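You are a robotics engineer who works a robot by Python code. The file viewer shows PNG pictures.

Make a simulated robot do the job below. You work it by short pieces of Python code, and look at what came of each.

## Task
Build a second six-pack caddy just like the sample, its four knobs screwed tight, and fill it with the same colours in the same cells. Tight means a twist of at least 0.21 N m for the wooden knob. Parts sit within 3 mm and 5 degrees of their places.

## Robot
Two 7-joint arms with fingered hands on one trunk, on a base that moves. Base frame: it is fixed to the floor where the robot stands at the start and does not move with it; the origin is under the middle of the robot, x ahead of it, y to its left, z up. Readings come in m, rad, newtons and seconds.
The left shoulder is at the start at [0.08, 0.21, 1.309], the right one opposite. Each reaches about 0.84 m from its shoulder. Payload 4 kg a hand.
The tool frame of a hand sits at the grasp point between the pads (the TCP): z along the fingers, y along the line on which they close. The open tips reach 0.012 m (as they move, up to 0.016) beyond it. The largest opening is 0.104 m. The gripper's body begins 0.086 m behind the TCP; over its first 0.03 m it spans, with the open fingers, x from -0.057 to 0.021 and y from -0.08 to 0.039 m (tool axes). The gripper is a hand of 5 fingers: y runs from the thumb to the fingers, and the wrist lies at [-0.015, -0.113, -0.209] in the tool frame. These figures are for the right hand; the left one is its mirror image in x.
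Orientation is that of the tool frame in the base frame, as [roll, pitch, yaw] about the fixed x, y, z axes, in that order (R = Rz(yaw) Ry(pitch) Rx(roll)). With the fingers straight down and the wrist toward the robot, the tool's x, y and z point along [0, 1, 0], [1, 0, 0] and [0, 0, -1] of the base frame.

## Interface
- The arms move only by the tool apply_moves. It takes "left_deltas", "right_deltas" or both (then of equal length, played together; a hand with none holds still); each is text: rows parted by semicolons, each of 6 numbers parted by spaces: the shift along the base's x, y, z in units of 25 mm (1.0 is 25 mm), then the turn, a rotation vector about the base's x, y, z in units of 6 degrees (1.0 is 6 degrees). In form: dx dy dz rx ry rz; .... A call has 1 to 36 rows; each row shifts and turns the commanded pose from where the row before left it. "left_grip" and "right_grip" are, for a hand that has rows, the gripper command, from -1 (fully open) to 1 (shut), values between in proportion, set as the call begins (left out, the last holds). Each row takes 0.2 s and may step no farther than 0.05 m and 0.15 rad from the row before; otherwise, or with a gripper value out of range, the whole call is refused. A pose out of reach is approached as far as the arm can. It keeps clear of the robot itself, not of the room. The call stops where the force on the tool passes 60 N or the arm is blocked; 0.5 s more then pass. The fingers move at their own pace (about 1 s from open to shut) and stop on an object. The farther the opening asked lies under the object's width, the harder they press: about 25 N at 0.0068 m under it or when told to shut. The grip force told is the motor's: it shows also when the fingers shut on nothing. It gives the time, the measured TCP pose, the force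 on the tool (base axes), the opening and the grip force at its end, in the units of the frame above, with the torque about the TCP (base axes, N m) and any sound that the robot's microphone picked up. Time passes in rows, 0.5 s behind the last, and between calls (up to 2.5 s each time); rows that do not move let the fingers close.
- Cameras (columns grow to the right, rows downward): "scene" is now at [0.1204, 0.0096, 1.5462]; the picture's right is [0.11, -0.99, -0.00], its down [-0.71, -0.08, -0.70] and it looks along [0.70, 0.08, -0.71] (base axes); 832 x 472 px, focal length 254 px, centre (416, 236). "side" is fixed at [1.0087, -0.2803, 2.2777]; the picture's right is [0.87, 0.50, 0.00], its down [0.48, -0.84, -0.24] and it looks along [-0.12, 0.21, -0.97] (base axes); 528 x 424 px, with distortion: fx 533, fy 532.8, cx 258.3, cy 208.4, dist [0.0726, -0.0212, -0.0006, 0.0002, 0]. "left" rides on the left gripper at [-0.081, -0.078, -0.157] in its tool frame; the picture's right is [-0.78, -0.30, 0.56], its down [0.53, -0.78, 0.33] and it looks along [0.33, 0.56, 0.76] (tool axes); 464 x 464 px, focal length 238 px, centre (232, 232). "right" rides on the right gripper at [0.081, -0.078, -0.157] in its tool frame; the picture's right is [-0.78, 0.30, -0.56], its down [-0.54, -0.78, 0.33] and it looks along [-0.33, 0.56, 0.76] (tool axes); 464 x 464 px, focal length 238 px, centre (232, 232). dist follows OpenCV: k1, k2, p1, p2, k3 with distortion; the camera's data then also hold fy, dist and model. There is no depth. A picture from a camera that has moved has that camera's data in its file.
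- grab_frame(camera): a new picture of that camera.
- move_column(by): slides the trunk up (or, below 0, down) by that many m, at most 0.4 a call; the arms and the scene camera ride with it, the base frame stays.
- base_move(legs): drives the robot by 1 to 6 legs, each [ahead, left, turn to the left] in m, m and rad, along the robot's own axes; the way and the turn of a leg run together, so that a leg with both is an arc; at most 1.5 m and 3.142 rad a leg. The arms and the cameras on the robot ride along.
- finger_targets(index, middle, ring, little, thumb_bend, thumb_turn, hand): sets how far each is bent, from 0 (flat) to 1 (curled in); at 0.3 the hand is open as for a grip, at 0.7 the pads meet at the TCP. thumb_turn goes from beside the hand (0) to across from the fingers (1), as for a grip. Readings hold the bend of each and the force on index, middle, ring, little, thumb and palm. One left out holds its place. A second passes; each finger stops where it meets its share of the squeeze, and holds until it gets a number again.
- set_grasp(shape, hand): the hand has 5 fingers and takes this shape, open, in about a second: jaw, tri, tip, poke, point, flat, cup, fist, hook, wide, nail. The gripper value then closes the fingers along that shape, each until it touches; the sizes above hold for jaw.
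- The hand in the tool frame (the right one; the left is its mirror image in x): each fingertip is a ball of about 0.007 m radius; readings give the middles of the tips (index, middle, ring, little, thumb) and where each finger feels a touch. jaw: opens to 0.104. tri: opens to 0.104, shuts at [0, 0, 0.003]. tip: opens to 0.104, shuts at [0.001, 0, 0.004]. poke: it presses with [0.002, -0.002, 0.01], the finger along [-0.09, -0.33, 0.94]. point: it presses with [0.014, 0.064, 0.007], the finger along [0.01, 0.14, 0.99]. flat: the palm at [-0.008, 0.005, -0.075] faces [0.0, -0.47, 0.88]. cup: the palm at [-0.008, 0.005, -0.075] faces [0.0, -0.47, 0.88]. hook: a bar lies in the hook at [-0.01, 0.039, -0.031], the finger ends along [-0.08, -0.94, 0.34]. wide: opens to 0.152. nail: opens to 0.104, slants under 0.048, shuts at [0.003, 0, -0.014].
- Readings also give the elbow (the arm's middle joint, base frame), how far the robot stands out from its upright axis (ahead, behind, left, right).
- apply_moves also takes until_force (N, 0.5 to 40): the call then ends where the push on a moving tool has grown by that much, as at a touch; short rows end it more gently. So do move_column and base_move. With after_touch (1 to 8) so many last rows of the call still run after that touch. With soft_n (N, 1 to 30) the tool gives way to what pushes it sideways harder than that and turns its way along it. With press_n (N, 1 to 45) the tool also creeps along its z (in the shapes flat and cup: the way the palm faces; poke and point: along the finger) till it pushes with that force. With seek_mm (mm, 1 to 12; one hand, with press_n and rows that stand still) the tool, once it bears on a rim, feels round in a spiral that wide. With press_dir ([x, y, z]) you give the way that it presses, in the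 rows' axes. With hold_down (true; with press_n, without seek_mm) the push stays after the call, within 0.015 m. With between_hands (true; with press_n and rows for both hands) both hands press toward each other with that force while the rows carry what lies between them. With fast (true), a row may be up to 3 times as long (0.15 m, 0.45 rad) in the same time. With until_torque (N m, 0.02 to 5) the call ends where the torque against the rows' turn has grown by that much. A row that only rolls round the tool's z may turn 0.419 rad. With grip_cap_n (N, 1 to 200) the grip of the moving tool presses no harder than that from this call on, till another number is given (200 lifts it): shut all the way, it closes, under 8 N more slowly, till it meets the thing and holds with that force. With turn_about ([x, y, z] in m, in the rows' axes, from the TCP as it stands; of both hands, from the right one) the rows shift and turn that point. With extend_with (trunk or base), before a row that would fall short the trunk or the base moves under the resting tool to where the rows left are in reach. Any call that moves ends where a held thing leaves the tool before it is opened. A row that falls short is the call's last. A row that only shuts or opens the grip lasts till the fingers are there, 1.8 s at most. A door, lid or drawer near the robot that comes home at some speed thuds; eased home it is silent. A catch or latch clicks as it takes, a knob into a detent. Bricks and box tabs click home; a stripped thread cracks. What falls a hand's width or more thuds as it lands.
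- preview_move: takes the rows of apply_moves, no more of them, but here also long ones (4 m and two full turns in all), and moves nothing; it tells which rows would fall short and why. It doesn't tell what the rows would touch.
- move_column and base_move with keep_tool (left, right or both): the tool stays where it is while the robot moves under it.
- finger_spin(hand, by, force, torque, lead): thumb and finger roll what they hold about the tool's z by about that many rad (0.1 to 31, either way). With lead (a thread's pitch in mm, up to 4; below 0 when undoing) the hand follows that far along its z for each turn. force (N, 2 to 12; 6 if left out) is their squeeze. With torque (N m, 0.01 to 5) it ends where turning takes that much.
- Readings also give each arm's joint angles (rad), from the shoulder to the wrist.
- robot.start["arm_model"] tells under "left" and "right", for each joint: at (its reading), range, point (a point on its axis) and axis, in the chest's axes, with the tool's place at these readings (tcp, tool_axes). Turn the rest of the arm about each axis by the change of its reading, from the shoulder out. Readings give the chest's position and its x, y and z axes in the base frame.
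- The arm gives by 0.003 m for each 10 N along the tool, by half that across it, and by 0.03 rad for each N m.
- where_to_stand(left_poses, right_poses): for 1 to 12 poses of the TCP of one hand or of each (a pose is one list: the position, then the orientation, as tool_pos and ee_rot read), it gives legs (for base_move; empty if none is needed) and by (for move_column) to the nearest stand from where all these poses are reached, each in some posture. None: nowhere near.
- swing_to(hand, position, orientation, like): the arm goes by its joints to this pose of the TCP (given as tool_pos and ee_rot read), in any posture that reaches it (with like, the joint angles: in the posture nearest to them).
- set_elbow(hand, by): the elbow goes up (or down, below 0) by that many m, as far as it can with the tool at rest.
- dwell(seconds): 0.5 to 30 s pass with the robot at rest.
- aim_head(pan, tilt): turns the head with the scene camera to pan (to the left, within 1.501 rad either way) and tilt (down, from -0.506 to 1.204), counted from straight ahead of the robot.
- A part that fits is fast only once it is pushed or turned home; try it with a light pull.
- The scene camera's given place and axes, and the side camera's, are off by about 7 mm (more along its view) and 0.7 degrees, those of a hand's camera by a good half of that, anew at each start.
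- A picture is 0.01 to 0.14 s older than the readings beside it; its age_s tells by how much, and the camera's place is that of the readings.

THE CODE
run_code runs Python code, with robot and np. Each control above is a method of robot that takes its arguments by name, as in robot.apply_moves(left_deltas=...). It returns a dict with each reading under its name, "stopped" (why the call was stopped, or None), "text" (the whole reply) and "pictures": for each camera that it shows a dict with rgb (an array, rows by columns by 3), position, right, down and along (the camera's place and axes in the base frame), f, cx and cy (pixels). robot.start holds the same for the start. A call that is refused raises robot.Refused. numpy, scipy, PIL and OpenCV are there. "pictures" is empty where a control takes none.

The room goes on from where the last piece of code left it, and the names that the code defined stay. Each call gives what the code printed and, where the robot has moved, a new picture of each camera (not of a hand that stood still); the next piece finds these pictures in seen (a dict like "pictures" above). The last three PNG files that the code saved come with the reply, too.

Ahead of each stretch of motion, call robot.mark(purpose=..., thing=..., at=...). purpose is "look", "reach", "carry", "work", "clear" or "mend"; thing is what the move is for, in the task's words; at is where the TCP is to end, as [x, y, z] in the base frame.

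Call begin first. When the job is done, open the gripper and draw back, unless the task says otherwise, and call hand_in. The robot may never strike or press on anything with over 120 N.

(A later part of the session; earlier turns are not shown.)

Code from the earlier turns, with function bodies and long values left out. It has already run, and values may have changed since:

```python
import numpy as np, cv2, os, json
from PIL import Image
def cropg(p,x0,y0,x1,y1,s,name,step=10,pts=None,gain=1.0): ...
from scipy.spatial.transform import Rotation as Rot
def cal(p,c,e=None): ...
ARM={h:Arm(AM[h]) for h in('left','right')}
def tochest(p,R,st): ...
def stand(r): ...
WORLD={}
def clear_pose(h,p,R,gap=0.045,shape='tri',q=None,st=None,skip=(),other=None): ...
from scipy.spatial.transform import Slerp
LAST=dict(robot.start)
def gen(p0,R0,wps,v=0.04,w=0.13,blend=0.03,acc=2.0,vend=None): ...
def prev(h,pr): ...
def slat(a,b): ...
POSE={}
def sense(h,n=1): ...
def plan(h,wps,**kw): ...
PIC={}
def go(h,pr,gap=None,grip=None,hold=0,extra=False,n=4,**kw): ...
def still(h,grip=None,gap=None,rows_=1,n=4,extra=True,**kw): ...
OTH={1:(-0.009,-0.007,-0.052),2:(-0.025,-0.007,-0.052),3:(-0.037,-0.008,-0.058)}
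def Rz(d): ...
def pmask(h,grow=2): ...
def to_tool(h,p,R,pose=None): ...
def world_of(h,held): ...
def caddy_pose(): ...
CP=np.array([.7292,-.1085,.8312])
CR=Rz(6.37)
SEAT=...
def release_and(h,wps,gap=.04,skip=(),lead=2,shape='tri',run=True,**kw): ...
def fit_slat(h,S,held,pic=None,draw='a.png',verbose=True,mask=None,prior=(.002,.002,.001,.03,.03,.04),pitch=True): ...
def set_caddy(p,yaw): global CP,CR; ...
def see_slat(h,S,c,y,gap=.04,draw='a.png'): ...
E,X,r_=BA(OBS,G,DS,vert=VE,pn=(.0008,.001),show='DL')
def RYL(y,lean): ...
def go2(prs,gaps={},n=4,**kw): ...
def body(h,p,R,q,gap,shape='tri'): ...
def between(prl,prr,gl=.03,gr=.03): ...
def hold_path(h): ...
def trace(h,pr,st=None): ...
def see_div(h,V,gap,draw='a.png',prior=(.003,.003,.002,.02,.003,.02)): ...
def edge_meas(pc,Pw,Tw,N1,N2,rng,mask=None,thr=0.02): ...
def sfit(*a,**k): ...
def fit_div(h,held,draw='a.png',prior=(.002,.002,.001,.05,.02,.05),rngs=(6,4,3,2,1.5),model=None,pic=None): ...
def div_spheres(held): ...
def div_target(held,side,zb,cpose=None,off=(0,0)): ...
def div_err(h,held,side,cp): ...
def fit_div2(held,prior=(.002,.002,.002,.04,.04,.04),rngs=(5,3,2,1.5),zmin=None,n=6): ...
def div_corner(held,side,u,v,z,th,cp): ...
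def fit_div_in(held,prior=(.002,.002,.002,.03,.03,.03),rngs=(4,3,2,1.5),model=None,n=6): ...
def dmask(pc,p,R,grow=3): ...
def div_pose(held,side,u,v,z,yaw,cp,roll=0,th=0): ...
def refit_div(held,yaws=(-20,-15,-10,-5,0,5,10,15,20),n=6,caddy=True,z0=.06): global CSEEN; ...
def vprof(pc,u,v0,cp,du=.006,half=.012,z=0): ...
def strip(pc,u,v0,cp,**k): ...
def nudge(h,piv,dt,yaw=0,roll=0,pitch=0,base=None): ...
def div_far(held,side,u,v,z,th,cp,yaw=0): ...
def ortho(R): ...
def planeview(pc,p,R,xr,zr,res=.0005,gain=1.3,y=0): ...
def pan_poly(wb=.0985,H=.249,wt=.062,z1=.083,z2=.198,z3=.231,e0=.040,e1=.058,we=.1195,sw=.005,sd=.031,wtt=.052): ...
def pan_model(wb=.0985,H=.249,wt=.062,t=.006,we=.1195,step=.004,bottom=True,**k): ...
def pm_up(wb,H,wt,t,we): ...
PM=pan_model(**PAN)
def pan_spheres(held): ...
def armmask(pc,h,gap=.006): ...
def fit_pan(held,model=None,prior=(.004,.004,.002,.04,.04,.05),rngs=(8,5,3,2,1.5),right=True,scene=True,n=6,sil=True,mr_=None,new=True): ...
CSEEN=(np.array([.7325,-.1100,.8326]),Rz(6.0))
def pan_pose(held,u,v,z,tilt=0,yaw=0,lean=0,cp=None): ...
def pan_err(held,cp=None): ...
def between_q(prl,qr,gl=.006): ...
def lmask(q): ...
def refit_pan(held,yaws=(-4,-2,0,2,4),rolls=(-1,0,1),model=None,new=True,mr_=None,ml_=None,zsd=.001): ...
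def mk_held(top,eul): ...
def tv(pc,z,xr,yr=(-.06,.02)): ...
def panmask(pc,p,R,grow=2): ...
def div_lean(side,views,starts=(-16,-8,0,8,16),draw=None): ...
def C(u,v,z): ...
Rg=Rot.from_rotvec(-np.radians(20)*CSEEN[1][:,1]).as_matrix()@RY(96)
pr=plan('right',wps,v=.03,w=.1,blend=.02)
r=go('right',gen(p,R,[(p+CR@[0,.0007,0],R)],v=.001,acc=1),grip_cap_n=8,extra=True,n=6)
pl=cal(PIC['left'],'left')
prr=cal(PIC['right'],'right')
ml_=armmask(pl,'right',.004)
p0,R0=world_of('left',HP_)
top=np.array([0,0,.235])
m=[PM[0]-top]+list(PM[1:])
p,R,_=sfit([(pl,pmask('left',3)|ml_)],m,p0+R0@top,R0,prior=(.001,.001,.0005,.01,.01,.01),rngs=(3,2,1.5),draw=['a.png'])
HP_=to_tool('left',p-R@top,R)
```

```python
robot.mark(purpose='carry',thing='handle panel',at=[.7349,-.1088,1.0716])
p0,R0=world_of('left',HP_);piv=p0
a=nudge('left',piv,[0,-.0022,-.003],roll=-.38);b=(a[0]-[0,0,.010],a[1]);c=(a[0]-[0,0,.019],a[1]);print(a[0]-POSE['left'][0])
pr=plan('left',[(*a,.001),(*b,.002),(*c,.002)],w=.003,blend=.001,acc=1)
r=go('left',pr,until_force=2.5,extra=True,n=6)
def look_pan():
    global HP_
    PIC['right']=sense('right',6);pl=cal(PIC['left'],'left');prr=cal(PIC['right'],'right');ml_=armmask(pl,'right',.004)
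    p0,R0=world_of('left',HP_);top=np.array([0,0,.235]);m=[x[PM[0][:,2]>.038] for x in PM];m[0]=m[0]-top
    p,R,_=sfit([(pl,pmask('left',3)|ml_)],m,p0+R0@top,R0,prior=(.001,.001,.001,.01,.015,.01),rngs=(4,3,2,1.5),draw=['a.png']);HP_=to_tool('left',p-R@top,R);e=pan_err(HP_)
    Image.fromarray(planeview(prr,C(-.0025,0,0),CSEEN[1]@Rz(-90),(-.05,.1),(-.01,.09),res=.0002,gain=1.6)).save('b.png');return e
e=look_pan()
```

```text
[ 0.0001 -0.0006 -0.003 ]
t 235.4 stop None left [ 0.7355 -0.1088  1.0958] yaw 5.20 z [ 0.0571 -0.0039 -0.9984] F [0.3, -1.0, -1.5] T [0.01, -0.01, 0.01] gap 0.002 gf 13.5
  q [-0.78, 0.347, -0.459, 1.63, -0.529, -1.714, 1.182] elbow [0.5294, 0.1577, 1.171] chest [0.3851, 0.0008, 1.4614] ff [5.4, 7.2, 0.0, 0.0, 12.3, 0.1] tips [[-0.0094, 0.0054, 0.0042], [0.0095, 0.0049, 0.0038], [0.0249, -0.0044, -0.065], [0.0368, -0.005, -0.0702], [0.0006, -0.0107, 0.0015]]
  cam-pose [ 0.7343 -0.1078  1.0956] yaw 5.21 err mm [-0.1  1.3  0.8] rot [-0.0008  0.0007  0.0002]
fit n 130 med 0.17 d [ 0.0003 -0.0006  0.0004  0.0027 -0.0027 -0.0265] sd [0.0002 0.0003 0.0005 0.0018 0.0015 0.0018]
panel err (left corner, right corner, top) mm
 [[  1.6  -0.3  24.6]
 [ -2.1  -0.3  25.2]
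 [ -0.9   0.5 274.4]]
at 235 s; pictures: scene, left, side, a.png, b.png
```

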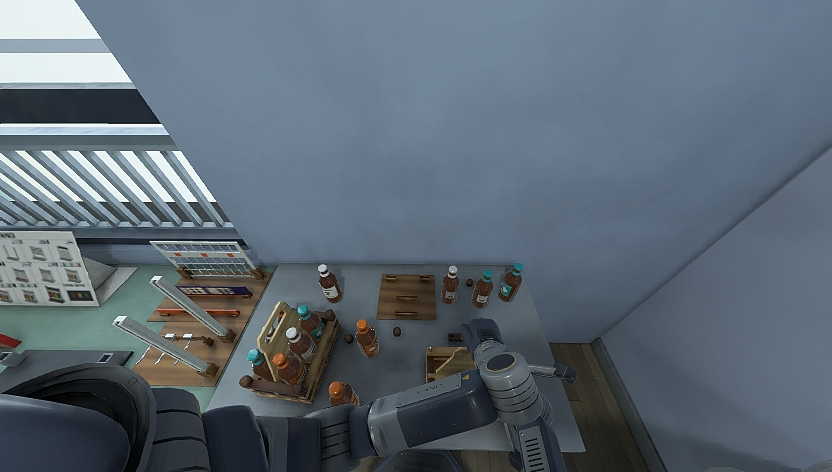

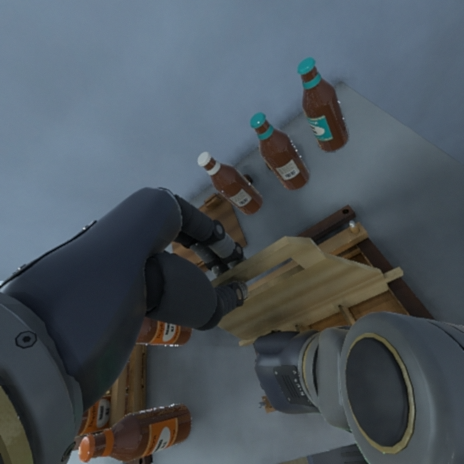

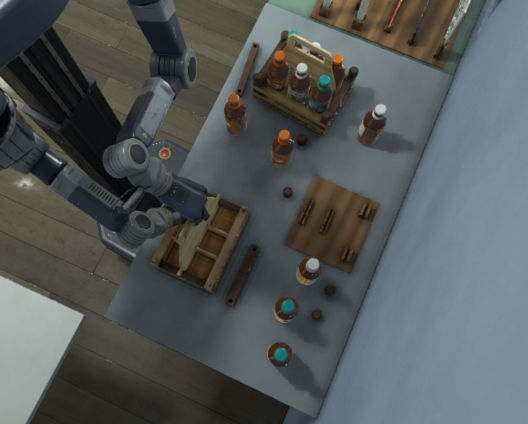

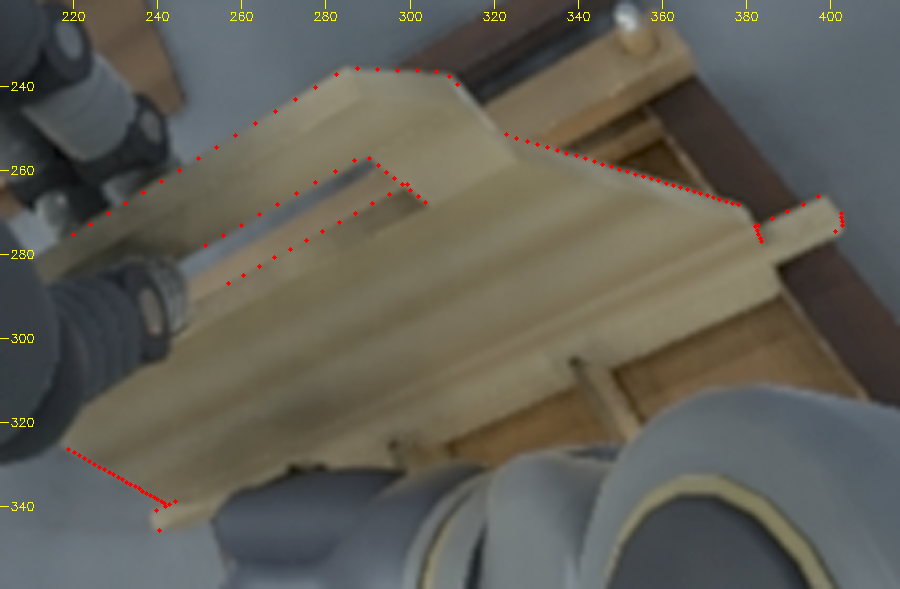

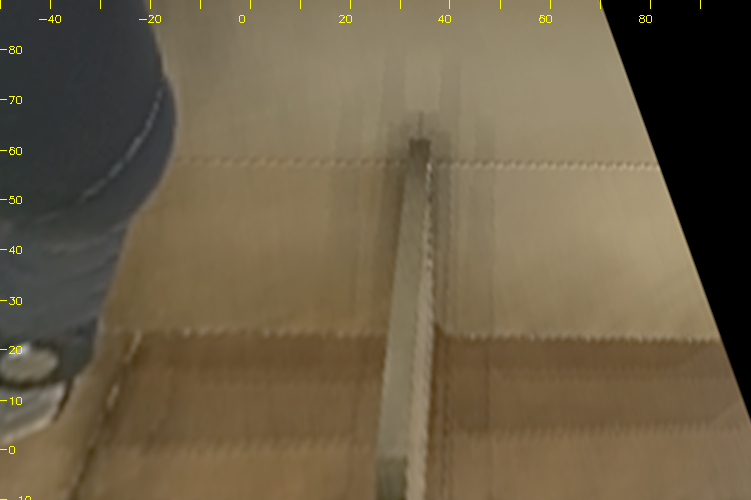

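```python
robot.mark(purpose='work',thing='handle panel',at=[.7345,-.108,1.0712])
p,R=POSE['left']
pr=gen(p,R,[(p+CR@[.0005,-.0003,-.019],R,.004),(p+CR@[.0005,-.0003,-.028],R,.0015)],blend=.001,acc=1)
r=go('left',pr,until_force=6,extra=True,n=6)
e=look_pan()
```

```text
t 238.4 stop stopped in row 12 (left hand): the force on the tool changed by as much as was asked; the commanded pose now lies on the row's line, as far along as the tool got left [ 0.7349 -0.1076  1.0719] yaw 5.14 z [ 0.0551 -0.0041 -0.9985] F [0.1, -1.2, 0.4] T [0.01, 0.03, 0.0] gap 0.0023 gf 13.4
  q [-0.775, 0.314, -0.461, 1.581, -0.536, -1.642, 1.218] elbow [0.5234, 0.1668, 1.1708] chest [0.385, 0.0008, 1.4613] ff [5.5, 7.3, 0.1, 0.0, 12.8, 0.1] tips [[-0.008, 0.0064, 0.0034], [0.0095, 0.0049, 0.0038], [0.0249, -0.0044, -0.065], [0.0368, -0.005, -0.0702], [0.0005, -0.0103, 0.0018]]
  cam-pose [ 0.734  -0.1095  1.0723] yaw 5.21 err mm [-0.8 -1.4  4.8] rot [-0.0023  0.0002 -0.0002]
fit n 93 med 0.11 d [ 0.0002  0.      0.0012 -0.0026 -0.0005  0.0135] sd [0.0003 0.0003 0.0007 0.0043 0.004  0.0036]
panel err (left corner, right corner, top) mm
 [[ -0.9  -2.8   2.4]
 [ -2.   -2.8   3.5]
 [ -1.3  -1.3 252.4]]
at 238 s; pictures: scene, left, side, a.png, b.png
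```

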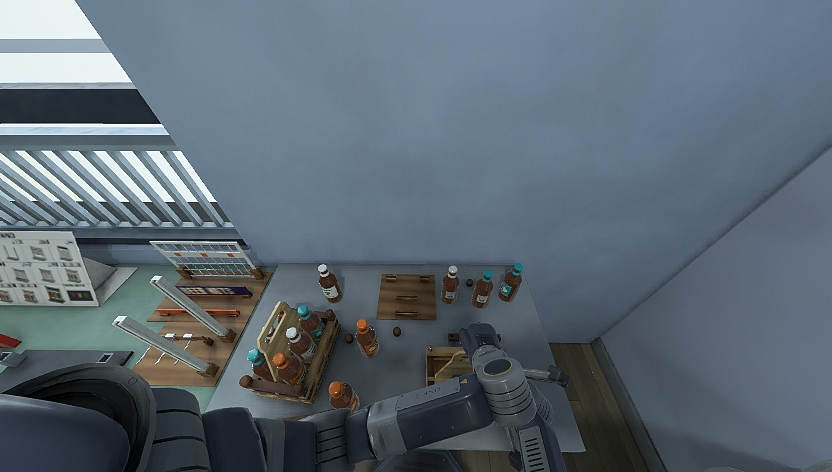

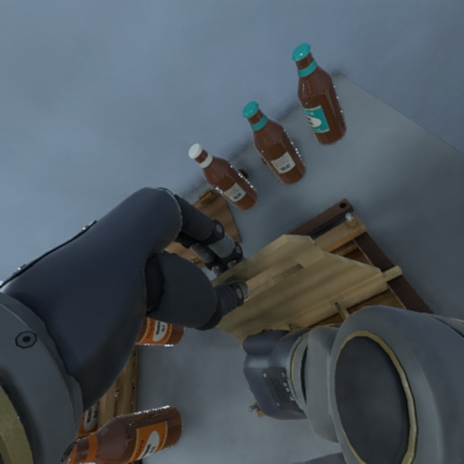

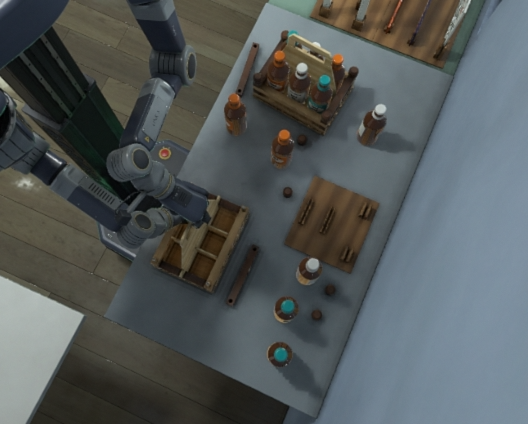

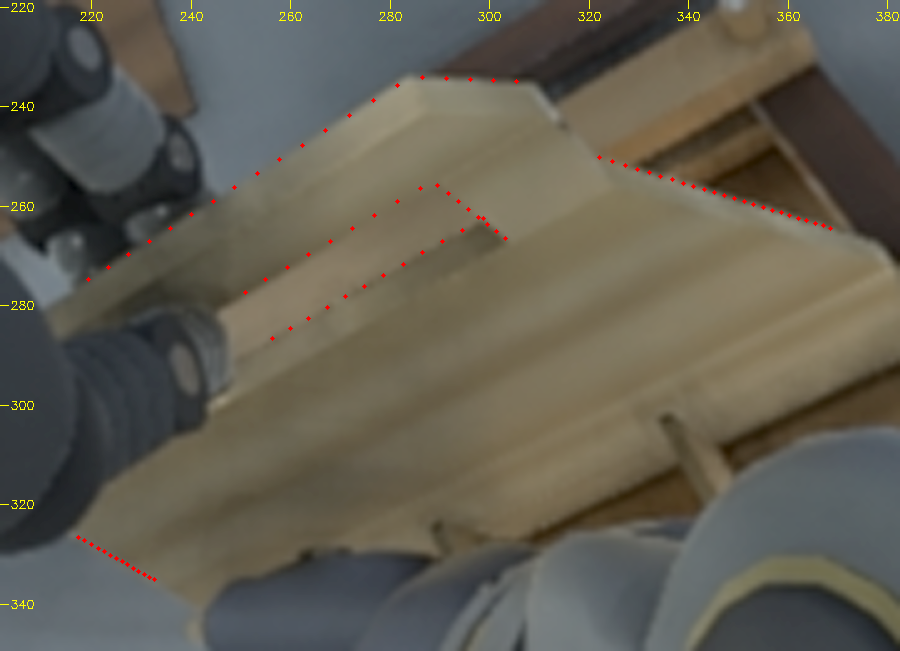

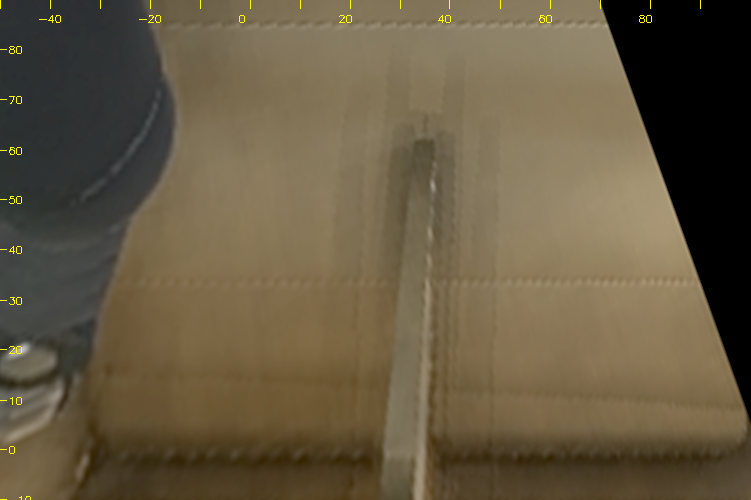

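```python
WORLD.pop('pan');WORLD.pop('ears')
def add_panel():
    y=np.arctan2(CR[1,0],CR[0,0])
    for k,(hw,z0,z1) in dict(pan0=(.0985,0,.095),pan1=(.094,.095,.12),pan2=(.087,.12,.145),pan3=(.079,.145,.17),pan4=(.072,.17,.195),pan5=(.0635,.195,.25),ears=(.12,.04,.058)).items():
        WORLD[k]=('box',CP+CR@[0,0,(z0+z1)/2],y,np.array([.0035,hw,(z1-z0)/2]))
set_caddy(np.array([.7325,-.110,.8323]),6.0);add_panel()
print({k:np.round(v,4) for k,v in X.items() if k[0] in 'DK'}); print(SEAT)
```

```text
{'D1f': array([0.7606, 0.1125, 0.8393]), 'D1n': array([0.6087, 0.0883, 0.8394]), 'D2l': array([ 0.8709, -0.062 ,  0.8393]), 'D2r': array([ 0.8862, -0.215 ,  0.8393]), 'D3f': array([ 1.0825, -0.3382,  0.8394]), 'D3n': array([ 0.9293, -0.3516,  0.8393]), 'D4l': array([0.5605, 0.4756, 0.8393]), 'D4r': array([0.5943, 0.3256, 0.8393])}
{'near': (array([-0.0769,  0.    ,  0.    ]), array([[ 0.,  1.,  0.],
       [-1.,  0., -0.],
       [-0.,  0.,  1.]])), 'far': (array([0.0769, 0.    , 0.    ]), array([[ 0.,  1.,  0.],
       [-1.,  0., -0.],
       [-0.,  0.,  1.]])), 'right': (array([ 0.  , -0.11,  0.  ]), array([[1., 0., 0.],
       [0., 1., 0.],
       [0., 0., 1.]])), 'left': (array([0.  , 0.11, 0.  ]), array([[1., 0., 0.],
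       [0., 1., 0.],
       [0., 0., 1.]]))}
at 238 s; pictures: none, as the robot has not moved
```

```python
def RT(yaw,tau=0,lean=0):
    # tau>0 tips the wrist toward the tool's +x
    return RYL(yaw,lean)@Rot.from_euler('y',-tau,degrees=True).as_matrix()
def simpath(h,st,q,p0,R0,legs,gap=.035,shape='tri',other=OTH,skip=(),verbose=True):
    res=[]
    for name,wps in legs:
        pp,rr=gen(p0,R0,wps,v=.025,w=.1,blend=.02);emax=0;mg=(9,);cl=(9,)
        for i in range(1,len(pp)):
            R=rr[i].as_matrix();q,e,ps=ARM[h].ik(*tochest(pp[i],R,st),q,None,n=20);emax=max(emax,e);m_=np.minimum(q-ARM[h].rng[:,0],ARM[h].rng[:,1]-q);mg=min(mg,(round(m_.min(),2),int(m_.argmin())+1))
            cl=min(cl,clear_pose(h,pp[i],R,gap,shape,q,st,skip,other)[0]+(i,))
        ce=clear_pose(h,pp[-1],R,gap,shape,q,st,skip,other)[:2];el=Rot.from_euler('z',st[2]).apply(ps[3])+[st[0],st[1],st[3]]
        if verbose: print('  %-10s err %.3f'%(name,emax),'marg',[float(x) for x in mg],'path',cl,'end',ce,'q',np.round(q,2),'el',np.round(el,2))
        p0,R0=wps[-1][:2];res.append((emax,mg,cl,q))
    return res
c2,y2=slat('D2r','D2l');c4,y4=slat('D4r','D4l');print(c2,y2,c4,y4)
g2=c2-.031*Rz(y2)[:,0];g4=c4+.031*Rz(y4)[:,0];up_=np.array([0,0,1.])
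qr=np.array(LAST['right_joint angles']);ql=np.array(LAST['left_joint angles']);sense('right');sense('left')
for st in([.385,0,.006,1.46],[.345,0,.006,1.46],[.40,.06,.15,1.46]):
  for tau in(0,-12):
    print(st,tau);G=np.array([g2[0],g2[1],.8355]);Rp=RT(y2-90,tau);Rs=RT(96,tau)
    simpath('right',st,qr,*POSE['right'],[('out',[(C(-.045,.03,.10),Rg),(C(-.065,-.12,.125),Rg),(C(0,-.2,.14),RT(70,0)),(C(.12,-.17,.13),RT(25,tau)),(G+.06*up_,Rp)]),('pick',[(G,Rp)]),('carry',[(G+[.01,-.03,.12],Rp),(C(.10,-.16,.125),RT(60,tau)),(C(.031,-.11,.115),Rs)]),('seat',[(C(.031,-.11,.074),Rs)])],skip=('d2','sl3'))
```

```text
[ 0.8786 -0.1385  0.8393] 95.72558830405796 [0.5774 0.4006 0.8393] 102.68170920840504
[0.385, 0, 0.006, 1.46] 0
  out        err 0.000 marg [0.23, 6.0] path (-0.006, 'pan5', 'wrist', 28) end [(-0.006, 'pan5', 'wrist'), (0.022, 'sl5', 'th')] q [-0.06  0.1   0.03  1.21  0.05 -0.68 -0.09] el [ 0.48 -0.21  1.16]
  pick       err 0.000 marg [0.9, 4.0] path (-0.018, 'pan5', 'fore', 4) end [(-0.018, 'pan5', 'fore'), (-0.009, 'pan4', 'wrist')] q [-0.06  0.17  0.03  0.94  0.07 -0.46 -0.12] el [ 0.49 -0.21  1.16]
  carry      err 0.000 marg [0.25, 6.0] path (-0.016, 'pan5', 'fore', 1) end [(0.007, 'pan3', 'f0'), (0.007, 'pan4', 'f0')] q [ 0.33  0.26  0.01  1.21  0.58 -1.75 -1.99] el [ 0.52 -0.23  1.17]
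  seat       err 0.000 marg [0.27, 6.0] path (0.006, 'pan2', 'f0', 3) end [(0.006, 'pan2', 'f0'), (0.006, 'pan3', 'f0')] q [ 0.33  0.27  0.01  1.06  0.57 -1.64 -2.06] el [ 0.52 -0.23  1.17]
[0.385, 0, 0.006, 1.46] -12
  out        err 0.000 marg [0.23, 6.0] path (0.012, 'sl4', 'f0', 1) end [(0.022, 'sl5', 'th'), (0.023, 'pan5', 'fore')] q [-0.02  0.13  0.15  1.16  0.43 -0.73 -0.39] el [ 0.48 -0.21  1.16]
  pick       err 0.000 marg [0.84, 4.0] path (-0.003, 'Pfr', 'palm', 5) end [(-0.003, 'Pfr', 'palm'), (0.007, 'sl5', 'th')] q [-0.    0.2   0.15  0.87  0.57 -0.54 -0.58] el [ 0.5  -0.21  1.16]
  carry      err 0.000 marg [0.18, 6.0] path (0.004, 'Pfr', 'palm', 1) end [(0.014, 'pan1', 'f0'), (0.015, 'pan2', 'f0')] q [ 0.3   0.4  -0.01  1.01  0.54 -1.83 -1.86] el [ 0.56 -0.24  1.18]
  seat       err 0.000 marg [0.2, 6.0] path (0.014, 'pan0', 'f0', 2) end [(0.014, 'pan0', 'f0'), (0.016, 'pan1', 'f0')] q [ 0.3   0.42 -0.01  0.84  0.53 -1.7  -1.94] el [ 0.56 -0.24  1.18]
[0.345, 0, 0.006, 1.46] 0
  out        err 0.000 marg [0.29, 6.0] path (-0.006, 'pan5', 'wrist', 28) end [(-0.006, 'pan5', 'wrist'), (0.022, 'sl5', 'th')] q [-0.06  0.24  0.04  1.06  0.06 -0.66 -0.11] el [ 0.48 -0.2   1.16]
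  pick       err 0.000 marg [0.73, 4.0] path (-0.018, 'pan5', 'fore', 3) end [(-0.018, 'pan5', 'fore'), (-0.009, 'pan4', 'wrist')] q [-0.06  0.31  0.04  0.76  0.08 -0.44 -0.14] el [ 0.5  -0.2   1.17]
  carry      err 0.000 marg [0.31, 6.0] path (-0.016, 'pan5', 'fore', 1) end [(0.007, 'pan3', 'f0'), (0.007, 'pan4', 'f0')] q [ 0.36  0.39 -0.09  1.05  0.63 -1.69 -1.96] el [ 0.51 -0.24  1.18]
  seat       err 0.000 marg [0.33, 6.0] path (0.006, 'pan2', 'f0', 3) end [(0.006, 'pan2', 'f0'), (0.006, 'pan3', 'f0')] q [ 0.36  0.41 -0.09  0.88  0.63 -1.57 -2.04] el [ 0.52 -0.25  1.18]
[0.345, 0, 0.006, 1.46] -12
  out        err 0.000 marg [0.29, 6.0] path (0.012, 'sl4', 'f0', 1) end [(0.022, 'sl5', 'th'), (0.023, 'pan5', 'fore')] q [ 0.    0.27  0.13  1.    0.42 -0.71 -0.4 ] el [ 0.48 -0.21  1.17]
  pick       err 0.000 marg [0.65, 4.0] path (-0.003, 'Pfr', 'palm', 5) end [(-0.003, 'Pfr', 'palm'), (0.007, 'sl5', 'th')] q [ 0.02  0.35  0.12  0.69  0.58 -0.51 -0.61] el [ 0.51 -0.21  1.17]
  carry      err 0.000 marg [0.25, 6.0] path (0.004, 'Pfr', 'palm', 1) end [(0.014, 'pan1', 'f0'), (0.015, 'pan2', 'f0')] q [ 0.32  0.55 -0.1   0.81  0.6  -1.75 -1.85] el [ 0.56 -0.25  1.19]
  seat       err 0.000 marg [0.27, 6.0] path (0.014, 'pan0', 'f0', 2) end [(0.014, 'pan0', 'f0'), (0.016, 'pan1', 'f0')] q [ 0.31  0.59 -0.1   0.6   0.59 -1.62 -1.94] el [ 0.57 -0.26  1.2 ]
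[0.4, 0.06, 0.15, 1.46] 0
  out        err 0.000 marg [0.05, 6.0] path (-0.008, 'pan5', 'fore', 28) end [(-0.008, 'pan5', 'fore'), (0.022, 'sl5', 'th')] q [-0.19 -0.02  0.55  1.33  0.3  -0.71 -0.47] el [ 0.48 -0.13  1.16]
  pick       err 0.000 marg [1.04, 4.0] path (-0.029, 'pan5', 'fore', 4) end [(-0.029, 'pan5', 'fore'), (-0.008, 'pan4', 'fore')] q [-0.16  0.04  0.57  1.07  0.39 -0.53 -0.65] el [ 0.5  -0.13  1.16]
  carry      err 0.000 marg [0.08, 6.0] path (-0.027, 'pan5', 'fore', 1) end [(0.007, 'pan3', 'f0'), (0.007, 'pan4', 'f0')] q [ 0.32  0.26  0.54  1.24  0.34 -1.92 -2.29] el [ 0.57 -0.14  1.17]
  seat       err 0.000 marg [0.1, 6.0] path (0.006, 'pan2', 'f0', 3) end [(0.006, 'pan2', 'f0'), (0.006, 'pan3', 'f0')] q [ 0.35  0.27  0.54  1.09  0.31 -1.8  -2.36] el [ 0.57 -0.14  1.17]
[0.4, 0.06, 0.15, 1.46] -12
  out        err 0.000 marg [0.05, 6.0] path (0.012, 'pan5', 'fore', 28) end [(0.012, 'pan5', 'fore'), (0.022, 'sl5', 'th')] q [-0.2   0.05  0.77  1.25  0.57 -0.87 -0.73] el [ 0.5  -0.12  1.16]
  pick       err 0.000 marg [0.94, 4.0] path (-0.003, 'Pfr', 'palm', 5) end [(-0.003, 'Pfr', 'palm'), (0.001, 'pan5', 'fore')] q [-0.13  0.14  0.8   0.98  0.64 -0.74 -0.98] el [ 0.53 -0.11  1.16]
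  carry      err 0.000 marg [0.03, 6.0] path (0.002, 'pan5', 'fore', 1) end [(0.014, 'pan1', 'f0'), (0.015, 'pan2', 'f0')] q [ 0.35  0.38  0.48  1.07  0.2  -1.98 -2.18] el [ 0.6  -0.15  1.18]
  seat       err 0.000 marg [0.05, 6.0] path (0.014, 'pan0', 'f0', 2) end [(0.014, 'pan0', 'f0'), (0.016, 'pan1', 'f0')] q [ 0.38  0.4   0.48  0.9   0.17 -1.84 -2.23] el [ 0.61 -0.15  1.18]
at 238 s; pictures: none, as the robot has not moved
```

```python
def swivels(h,p,R,st,q,n=8,step=.25):
    out=[];pc,Rc=tochest(p,R,st);q0,e0,_=ARM[h].ik(pc,Rc,q);out.append((0,q0,e0))
    for sgn in(-1,1):
        qq=q0
        for k in range(n):
            t,Rt,ps,ax=ARM[h].fk(qq);J=np.concatenate([np.cross(ax,t-ps).T,ax.T]);nv=np.linalg.svd(J)[2][-1]
            if k==0: n0=nv*np.sign(nv[2])*sgn
            nv=nv*np.sign(nv@n0);n0=nv;qq,e,ps=ARM[h].ik(pc,Rc,qq+step*nv);out.append((sgn*(k+1),qq,e))
    return sorted(out,key=lambda o:o[0])
st=stand(LAST);qs=np.array([-0.06,0.17,0.03,0.94,0.07,-0.46,-0.12]);res=[]
for off in(.028,.033,.04):
  G=np.array([*(c2-off*Rz(y2)[:,0])[:2],.8355])
  for tau in(0,-4,-8,-12,-16):
    for lean in(0,-4,-8,-12):
        R=RT(y2-90,tau,lean);q=ARM['right'].ik(*tochest(G,R,st),qs)[0];cl=clear_pose('right',G,R,.035,'tri',q,st,(),OTH);res.append((cl[0][0],off,tau,lean,cl[:3]))
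for r_ in sorted(res,key=lambda x:-x[0])[:25]: print(r_)
```

```text
(0.016, 0.028, -16, -12, [(0.016, 'sl5', 'th'), (0.018, 'Pfr', 'palm'), (0.021, 'pan5', 'fore')])
(0.016, 0.033, -16, -12, [(0.016, 'sl5', 'th'), (0.019, 'Pfr', 'palm'), (0.021, 'sl1', 'th')])
(0.016, 0.04, -12, -12, [(0.016, 'sl5', 'th'), (0.02, 'pan5', 'fore'), (0.02, 'sl3', 'th')])
(0.016, 0.04, -16, -12, [(0.016, 'sl5', 'th'), (0.019, 'sl3', 'th'), (0.021, 'Pfr', 'palm')])
(0.014, 0.033, -12, -12, [(0.014, 'pan5', 'fore'), (0.016, 'sl5', 'th'), (0.02, 'Pfr', 'palm')])
(0.013, 0.04, -12, -8, [(0.013, 'sl5', 'th'), (0.014, 'Pfr', 'palm'), (0.017, 'sl3', 'th')])
(0.013, 0.04, -16, -8, [(0.013, 'sl5', 'th'), (0.015, 'Pfr', 'palm'), (0.016, 'sl3', 'th')])
(0.012, 0.028, -12, -8, [(0.012, 'Pfr', 'palm'), (0.012, 'pan5', 'fore'), (0.013, 'sl5', 'th')])
(0.012, 0.033, -12, -8, [(0.012, 'Pfr', 'palm'), (0.013, 'sl5', 'th'), (0.016, 'pan5', 'fore')])
(0.012, 0.033, -16, -8, [(0.012, 'Pfr', 'palm'), (0.013, 'sl5', 'th'), (0.019, 'sl1', 'th')])
(0.011, 0.028, -16, -8, [(0.011, 'Pfr', 'palm'), (0.013, 'sl5', 'th'), (0.019, 'sl1', 'th')])
(0.011, 0.04, -8, -8, [(0.011, 'pan5', 'fore'), (0.013, 'sl5', 'th'), (0.014, 'Pfr', 'palm')])
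(0.01, 0.028, -12, -12, [(0.01, 'pan5', 'fore'), (0.016, 'sl5', 'th'), (0.019, 'Pfr', 'palm')])
(0.009, 0.04, -8, -12, [(0.009, 'pan5', 'fore'), (0.016, 'sl5', 'th'), (0.021, 'Pfr', 'palm')])
(0.008, 0.04, -16, -4, [(0.008, 'Pfr', 'palm'), (0.01, 'sl5', 'th'), (0.012, 'sl3', 'th')])
(0.007, 0.04, -12, -4, [(0.007, 'Pfr', 'palm'), (0.01, 'sl5', 'th'), (0.014, 'sl3', 'th')])
(0.006, 0.033, -8, -4, [(0.006, 'Pfr', 'palm'), (0.008, 'pan5', 'fore'), (0.01, 'sl5', 'th')])
(0.006, 0.033, -8, -8, [(0.006, 'pan5', 'fore'), (0.013, 'Pfr', 'palm'), (0.013, 'sl5', 'th')])
(0.006, 0.04, -8, -4, [(0.006, 'Pfr', 'palm'), (0.01, 'sl5', 'th'), (0.014, 'pan5', 'fore')])
(0.005, 0.033, -12, -4, [(0.005, 'Pfr', 'palm'), (0.01, 'sl5', 'th'), (0.017, 'sl1', 'th')])
(0.005, 0.033, -16, -4, [(0.005, 'Pfr', 'palm'), (0.01, 'sl5', 'th'), (0.016, 'sl3', 'th')])
(0.004, 0.028, -8, -4, [(0.004, 'pan5', 'fore'), (0.006, 'Pfr', 'palm'), (0.01, 'sl5', 'th')])
(0.004, 0.028, -12, -4, [(0.004, 'Pfr', 'palm'), (0.01, 'sl5', 'th'), (0.016, 'pan5', 'fore')])
(0.004, 0.033, -8, -12, [(0.004, 'pan5', 'fore'), (0.016, 'sl5', 'th'), (0.021, 'Pfr', 'palm')])
(0.003, 0.028, -16, -4, [(0.003, 'Pfr', 'palm'), (0.01, 'sl5', 'th'), (0.017, 'sl1', 'th')])
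at 238 s; pictures: none, as the robot has not moved
```

```python
st=stand(LAST);pL,RL_=POSE['left']
for tau in(0,10):
    G4=np.array([g4[0],g4[1],.8355]);Rp=RT(y4-90,tau,2);Rs=RT(-84,tau)
    print('tau',tau)
    simpath('left',st,ql,pL,RL_,[('out',[(pL+[0,0,.04],RL_),([.70,.05,1.13],RT(8,0)),([.58,.28,1.08],RT(12,tau)),(G4+[-.01,-.01,.13],Rp),(G4+.04*up_,Rp)]),('pick',[(G4,Rp)]),('carry',[(G4+[-.015,0,.10],Rp),([.535,.33,1.05],RT(-15,tau)),([.62,.17,1.07],RT(-60,tau)),(C(.031,.14,.16),Rs),(C(.031,.11,.115),Rs)]),('seat',[(C(.031,.11,.074),Rs)])],skip=('sl2',))
```

```text
tau 0
  out        err 0.071 marg [0.02, 2.0] path (0.007, 'sample', 'f0', 32) end [(0.007, 'sample', 'f0'), (0.031, 'sb01', 'f1')] q [-0.9  -1.07  0.45  1.4   1.34  0.16 -0.4 ] el [0.28 0.42 1.33]
  pick       err 0.000 marg [0.1, 2.0] path (0.007, 'sample', 'f0', 1) end [(0.007, 'sample', 'f0'), (0.031, 'sb01', 'f1')] q [-1.02 -0.98  0.38  1.22  1.3   0.29 -0.25] el [0.32 0.43 1.31]
  carry      err 0.711 marg [0.02, 2.0] path (0.007, 'pan3', 'f0', 30) end [(0.007, 'pan3', 'f0'), (0.007, 'pan4', 'f0')] q [-1.03  0.13  0.81  1.4  -2.6   1.3   1.79] el [0.46 0.18 1.16]
  seat       err 0.000 marg [0.26, 5.0] path (0.006, 'pan2', 'f0', 3) end [(0.006, 'pan2', 'f0'), (0.006, 'pan3', 'f0')] q [-1.01  0.14  0.82  1.25 -2.59  1.2   1.69] el [0.46 0.18 1.16]
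tau 10
  out        err 0.073 marg [0.02, 2.0] path (0.009, 'sample', 'f0', 32) end [(0.009, 'sample', 'f0'), (0.032, 'sb01', 'f1')] q [-0.47 -0.76  0.87  1.28  1.73 -0.57 -1.27] el [0.26 0.29 1.25]
  pick       err 0.000 marg [0.41, 2.0] path (0.009, 'sample', 'f0', 1) end [(0.009, 'sample', 'f0'), (0.032, 'sb01', 'f1')] q [-0.49 -0.65  0.93  1.1   1.78 -0.6  -1.44] el [0.29 0.29 1.23]
  carry      err 0.278 marg [0.02, 1.0] path (0.01, 'sample', 'f0', 1) end [(0.014, 'pan1', 'f0'), (0.014, 'pan2', 'f0')] q [-1.85 -0.41  1.57  1.37  1.06 -1.12 -0.98] el [0.47 0.33 1.19]
  seat       err 0.295 marg [0.02, 1.0] path (0.014, 'pan0', 'f0', 2) end [(0.014, 'pan0', 'f0'), (0.015, 'pan1', 'f0')] q [-1.85 -0.38  1.57  1.23  1.09 -1.03 -1.09] el [0.47 0.32 1.18]
at 238 s; pictures: none, as the robot has not moved
```

```python
c2,y2=slat('D2r','D2l');G2=np.array([*(c2-.033*Rz(y2)[:,0])[:2],.8375]);R2=RT(y2-90,-12,-7)
pL,RL_=POSE['left'];pR,RR_=POSE['right']
prl,cll=release_and('left',[(pL+[0,0,.035],RL_,.02),([.71,.02,1.125],RT(5,0)),([.69,.15,1.12],RT(5,0))],gap=.028,v=.03,skip=('pan5',))
sl_=Slerp([0,1],Rot.from_matrix([RR_,R2]))
prr_,clr=release_and('right',[(C(-.047,.034,.095),RR_,.015),(C(-.062,-.06,.122),RR_),(C(-.05,-.17,.135),sl_(.2).as_matrix()),(C(.06,-.19,.14),sl_(.55).as_matrix()),(C(.155,-.12,.125),sl_(.95).as_matrix()),(G2+[.002,0,.085],R2,.025),(G2+[0,0,.032],R2,.015)],gap=.028,v=.035,w=.11,skip=('d2',),blend=.02)
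between(prl,prr_,.028,.028);prev('left',prl);prev('right',prr_);trace('right',prr_)
```

```text
rows 13 ikerr 0.000 marg 0.18 q_end [-0.39 -0.43 -0.06  2.39 -0.33 -1.39  0.48] [(0.043, 'pan4', 'th', 1), (0.068, 'pan3', 'th', 1), (0.092, 'pan2', 'th', 1), (0.117, 'pan1', 'th', 1)]
rows 28 ikerr 0.000 marg 0.30 q_end [ 0.06  0.23  0.04  1.    0.37 -0.77 -0.33] [(0.009, 'sl4', 'f0', 1), (0.014, 'pan2', 'f3', 1), (0.014, 'pan3', 'palm', 1), (0.015, 'pan4', 'palm', 2)]
between arms 0.033
every row is in reach
every row is in reach
0 [ 0.33 -0.33 -0.24  1.51  0.7  -1.12 -2.19] 0.0 [ 0.35 -0.18  1.18]
2 [ 0.33 -0.33 -0.24  1.51  0.7  -1.12 -2.19] 0.0 [ 0.35 -0.18  1.18]
4 [ 0.33 -0.35 -0.23  1.59  0.68 -1.16 -2.16] 0.0 [ 0.35 -0.17  1.19]
6 [ 0.34 -0.37 -0.14  1.69  0.69 -1.3  -2.18] 0.0 [ 0.34 -0.17  1.19]
8 [ 0.39 -0.32  0.05  1.73  0.73 -1.52 -2.3 ] 0.0 [ 0.36 -0.17  1.18]
10 [ 0.47 -0.19  0.19  1.66  0.74 -1.65 -2.25] 0.0 [ 0.4  -0.17  1.17]
12 [ 0.53 -0.06  0.25  1.58  0.72 -1.7  -2.12] 0.0 [ 0.43 -0.19  1.16]
14 [ 0.5   0.02  0.22  1.51  0.71 -1.6  -1.86] 0.0 [ 0.45 -0.2   1.16]
16 [ 0.46  0.1   0.19  1.44  0.68 -1.49 -1.61] 0.0 [ 0.48 -0.21  1.16]
18 [ 0.4   0.15  0.16  1.39  0.64 -1.37 -1.34] 0.0 [ 0.49 -0.22  1.16]
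20 [ 0.31  0.18  0.12  1.36  0.57 -1.24 -1.03] 0.0 [ 0.5  -0.22  1.16]
22 [ 0.23  0.22  0.09  1.31  0.47 -1.14 -0.7 ] 0.0 [ 0.51 -0.22  1.16]
24 [ 0.13  0.25  0.06  1.24  0.36 -1.04 -0.38] 0.0 [ 0.52 -0.21  1.17]
26 [ 0.07  0.21  0.04  1.18  0.33 -0.92 -0.26] 0.0 [ 0.51 -0.21  1.16]
28 [ 0.06  0.22  0.04  1.08  0.35 -0.83 -0.29] 0.0 [ 0.51 -0.21  1.16]
30 [ 0.06  0.23  0.04  1.    0.37 -0.77 -0.33] 0.0 [ 0.51 -0.21  1.17]
at 238 s; pictures: scene, side
```

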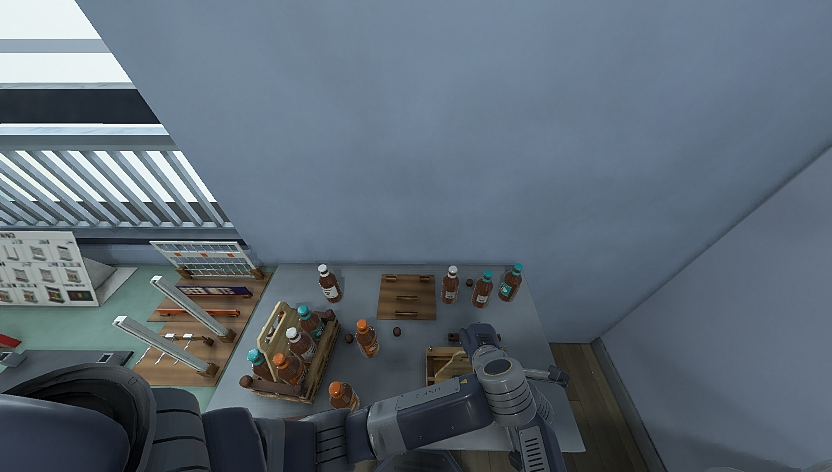

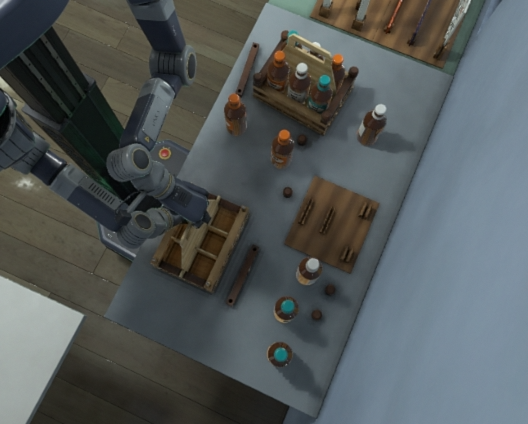

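```python
prl,cll=release_and('left',[(pL+[0,0,.035],RL_,.02),([.745,.0,1.11],RT(5,0)),([.77,.09,1.065],RT(5,0))],gap=.028,v=.03,skip=())
between(prl,prr_,.028,.028)
robot.mark(purpose='reach',thing='right top slat',at=list(G2))
r=go2({'left':prl,'right':prr_},gaps={'left':.028,'right':.028})
pS,RS=see_slat('right',.1538,c2,y2,gap=.028)[:2]
print(clear_pose('right',*POSE['right'],.028,'tri',np.array(LAST['right_joint angles']),stand(LAST),(),OTH)[:3])
```

```text
rows 11 ikerr 0.000 marg 0.28 q_end [-0.36 -0.11 -0.17  1.98 -0.38 -1.33  0.59] [(0.009, 'pan5', 'th', 1), (0.043, 'pan4', 'th', 1), (0.068, 'pan3', 'th', 1), (0.092, 'pan2', 'th', 1)]
between arms 0.033
t 246.5 stop None left [0.7697 0.089  1.0629] yaw 5.11 z [-0.0006 -0.0001 -1.    ] F [0.3, 0.5, 0.8] T [0.03, 0.0, -0.01] gap 0.0286 gf 0.1
  q [-0.372, -0.12, -0.169, 1.988, -0.387, -1.333, 0.604] elbow [0.4102, 0.2344, 1.1651] chest [0.3849, 0.0031, 1.4605] ff [0.1, 0.1, 0.0, 0.0, 0.0, 0.0] tips [[-0.0079, 0.0207, 0.0044], [0.008, 0.0208, 0.0052], [0.0255, -0.0067, -0.0553], [0.036, -0.0082, -0.0619], [0.0001, -0.0228, 0.0035]]
  cam-pose [0.7707 0.0886 1.0629] err mm [ 0.7 -1.4 -2.1] rot [ 0.0019 -0.0008  0.0021]
t 246.5 stop None right [ 0.8831 -0.1734  0.8663] yaw 5.80 z [-0.1411  0.1928 -0.971 ] F [-0.6, 0.5, -0.2] T [0.02, 0.0, 0.01] gap 0.0261 gf 0.0
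  q [0.038, 0.222, 0.086, 1.009, 0.37, -0.775, -0.347] elbow [0.5125, -0.2069, 1.1621] chest [0.3849, 0.0031, 1.4605] ff [0.0, 0.0, 0.0, 0.0, 0.0, 0.0] tips [[0.0081, 0.0205, 0.004], [-0.0092, 0.0209, 0.0038], [-0.0244, -0.0073, -0.0563], [-0.0367, -0.008, -0.0619], [-0.0004, -0.023, 0.0035]]
  cam-pose [ 0.8829 -0.1728  0.8681] err mm [ 1.1 -1.5 -1.4] rot [-0.0031  0.0007  0.002 ]
fit n 132 med 0.09 d [ 0.0005 -0.0018 -0.0004 -0.0001  0.      0.0003] sd [0.0003 0.0002 0.0007 0.001  0.001  0.0013]
[ 0.8803 -0.1378  0.839 ] [ 0.8786 -0.1385  0.8393] [-0.0045  0.0016 95.7439]
[(0.019, 'sl5', 'th'), (0.022, 'pan5', 'fore'), (0.028, 'Pfr', 'th')]
at 246 s; pictures: scene, right, left, side, a.png
```

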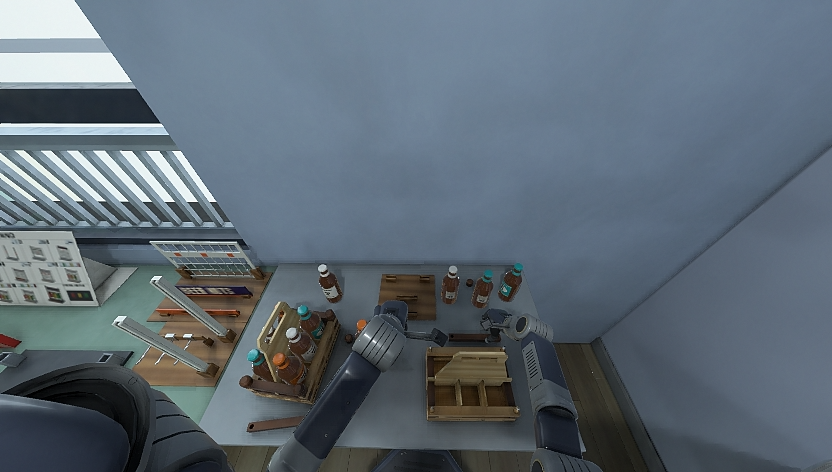

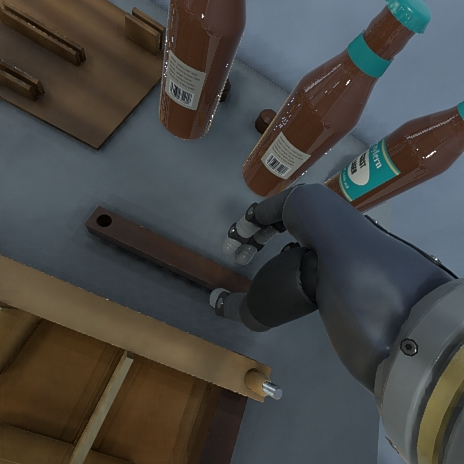

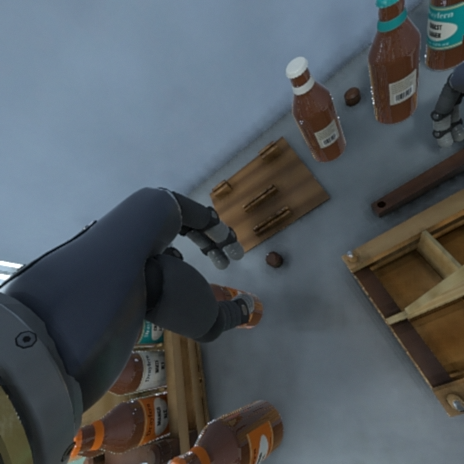

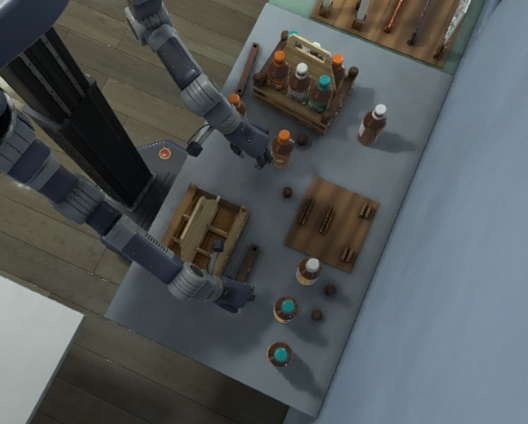

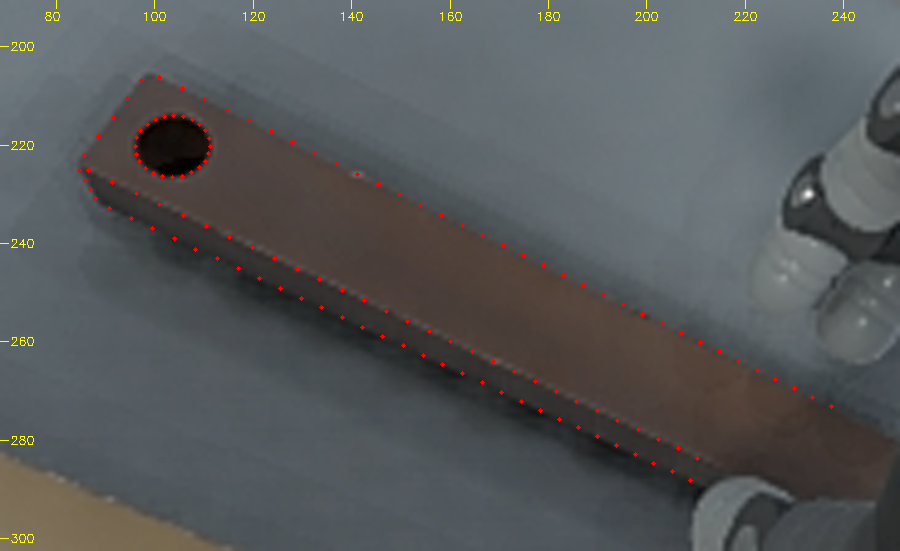

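```python
G2=np.array([*(pS-.033*RS[:,0])[:2],.8372])+[.0012,0,0]
robot.mark(purpose='reach',thing='right top slat',at=list(G2))
r=go('right',plan('right',[(G2,R2)],v=.005,acc=1),until_force=2.5)
if not r['stopped']:
    h0=to_tool('right',pS,RS);r=still('right',grip=1,grip_cap_n=16);print(LAST['right_touch'])
    HELD=fit_slat('right',.1538,h0,prior=(.003,.003,.001,.08,.01,.04),pitch=False)
    pw,Rw=world_of('right',HELD);print(pw,Rot.from_matrix(Rw).as_euler('xyz',True))
```

```text
t 248.7 stop None right [ 0.8854 -0.1698  0.8368] yaw 5.39 z [-0.1427  0.1956 -0.9702] F [0.8, 0.1, -1.1] T [-0.01, 0.0, 0.04] gap 0.0262 gf 0.1
  cam-pose [ 0.8839 -0.1703  0.8367] yaw 5.34 err mm [-0.8  0.4 -0.5] rot [-0.003   0.0014 -0.0064]
t 250.0 stop None right [ 0.8856 -0.1698  0.837 ] yaw 5.41 z [-0.1408  0.1937 -0.9709] F [0.2, 0.3, 0.0] T [-0.02, -0.04, 0.02] gap 0.0146 gf 16.0
  q [0.033, 0.265, 0.084, 0.852, 0.407, -0.665, -0.391] elbow [0.5225, -0.2106, 1.1651] chest [0.3849, 0.0031, 1.4605] ff [7.9, 7.7, 0.1, 0.0, 15.4, 0.1] tips [[0.0091, 0.0147, 0.0031], [-0.0097, 0.0159, 0.0035], [-0.0253, -0.0073, -0.0613], [-0.0358, -0.0069, -0.0659], [-0.0001, -0.0155, 0.0035]]
  cam-pose [ 0.8841 -0.1703  0.8369] yaw 5.31
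[[0.0082, 0.0102, 0.0043], [-0.009, 0.0106, 0.0038], None, None, [-0.0005, -0.0109, 0.0021]]
fit n 116 med 0.09 d [-0.001  -0.0006 -0.0005  0.0775  0.0019  0.002 ] sd [0.0003 0.0002 0.0007 0.0066 0.0077 0.0029]
held [ 0.0313 -0.0003  0.0048] [177.447  -12.0006  -0.6599]
[ 0.8811 -0.1388  0.8387] [ 4.387   0.0768 95.975 ]
at 250 s; pictures: scene, right, side, a.png
```

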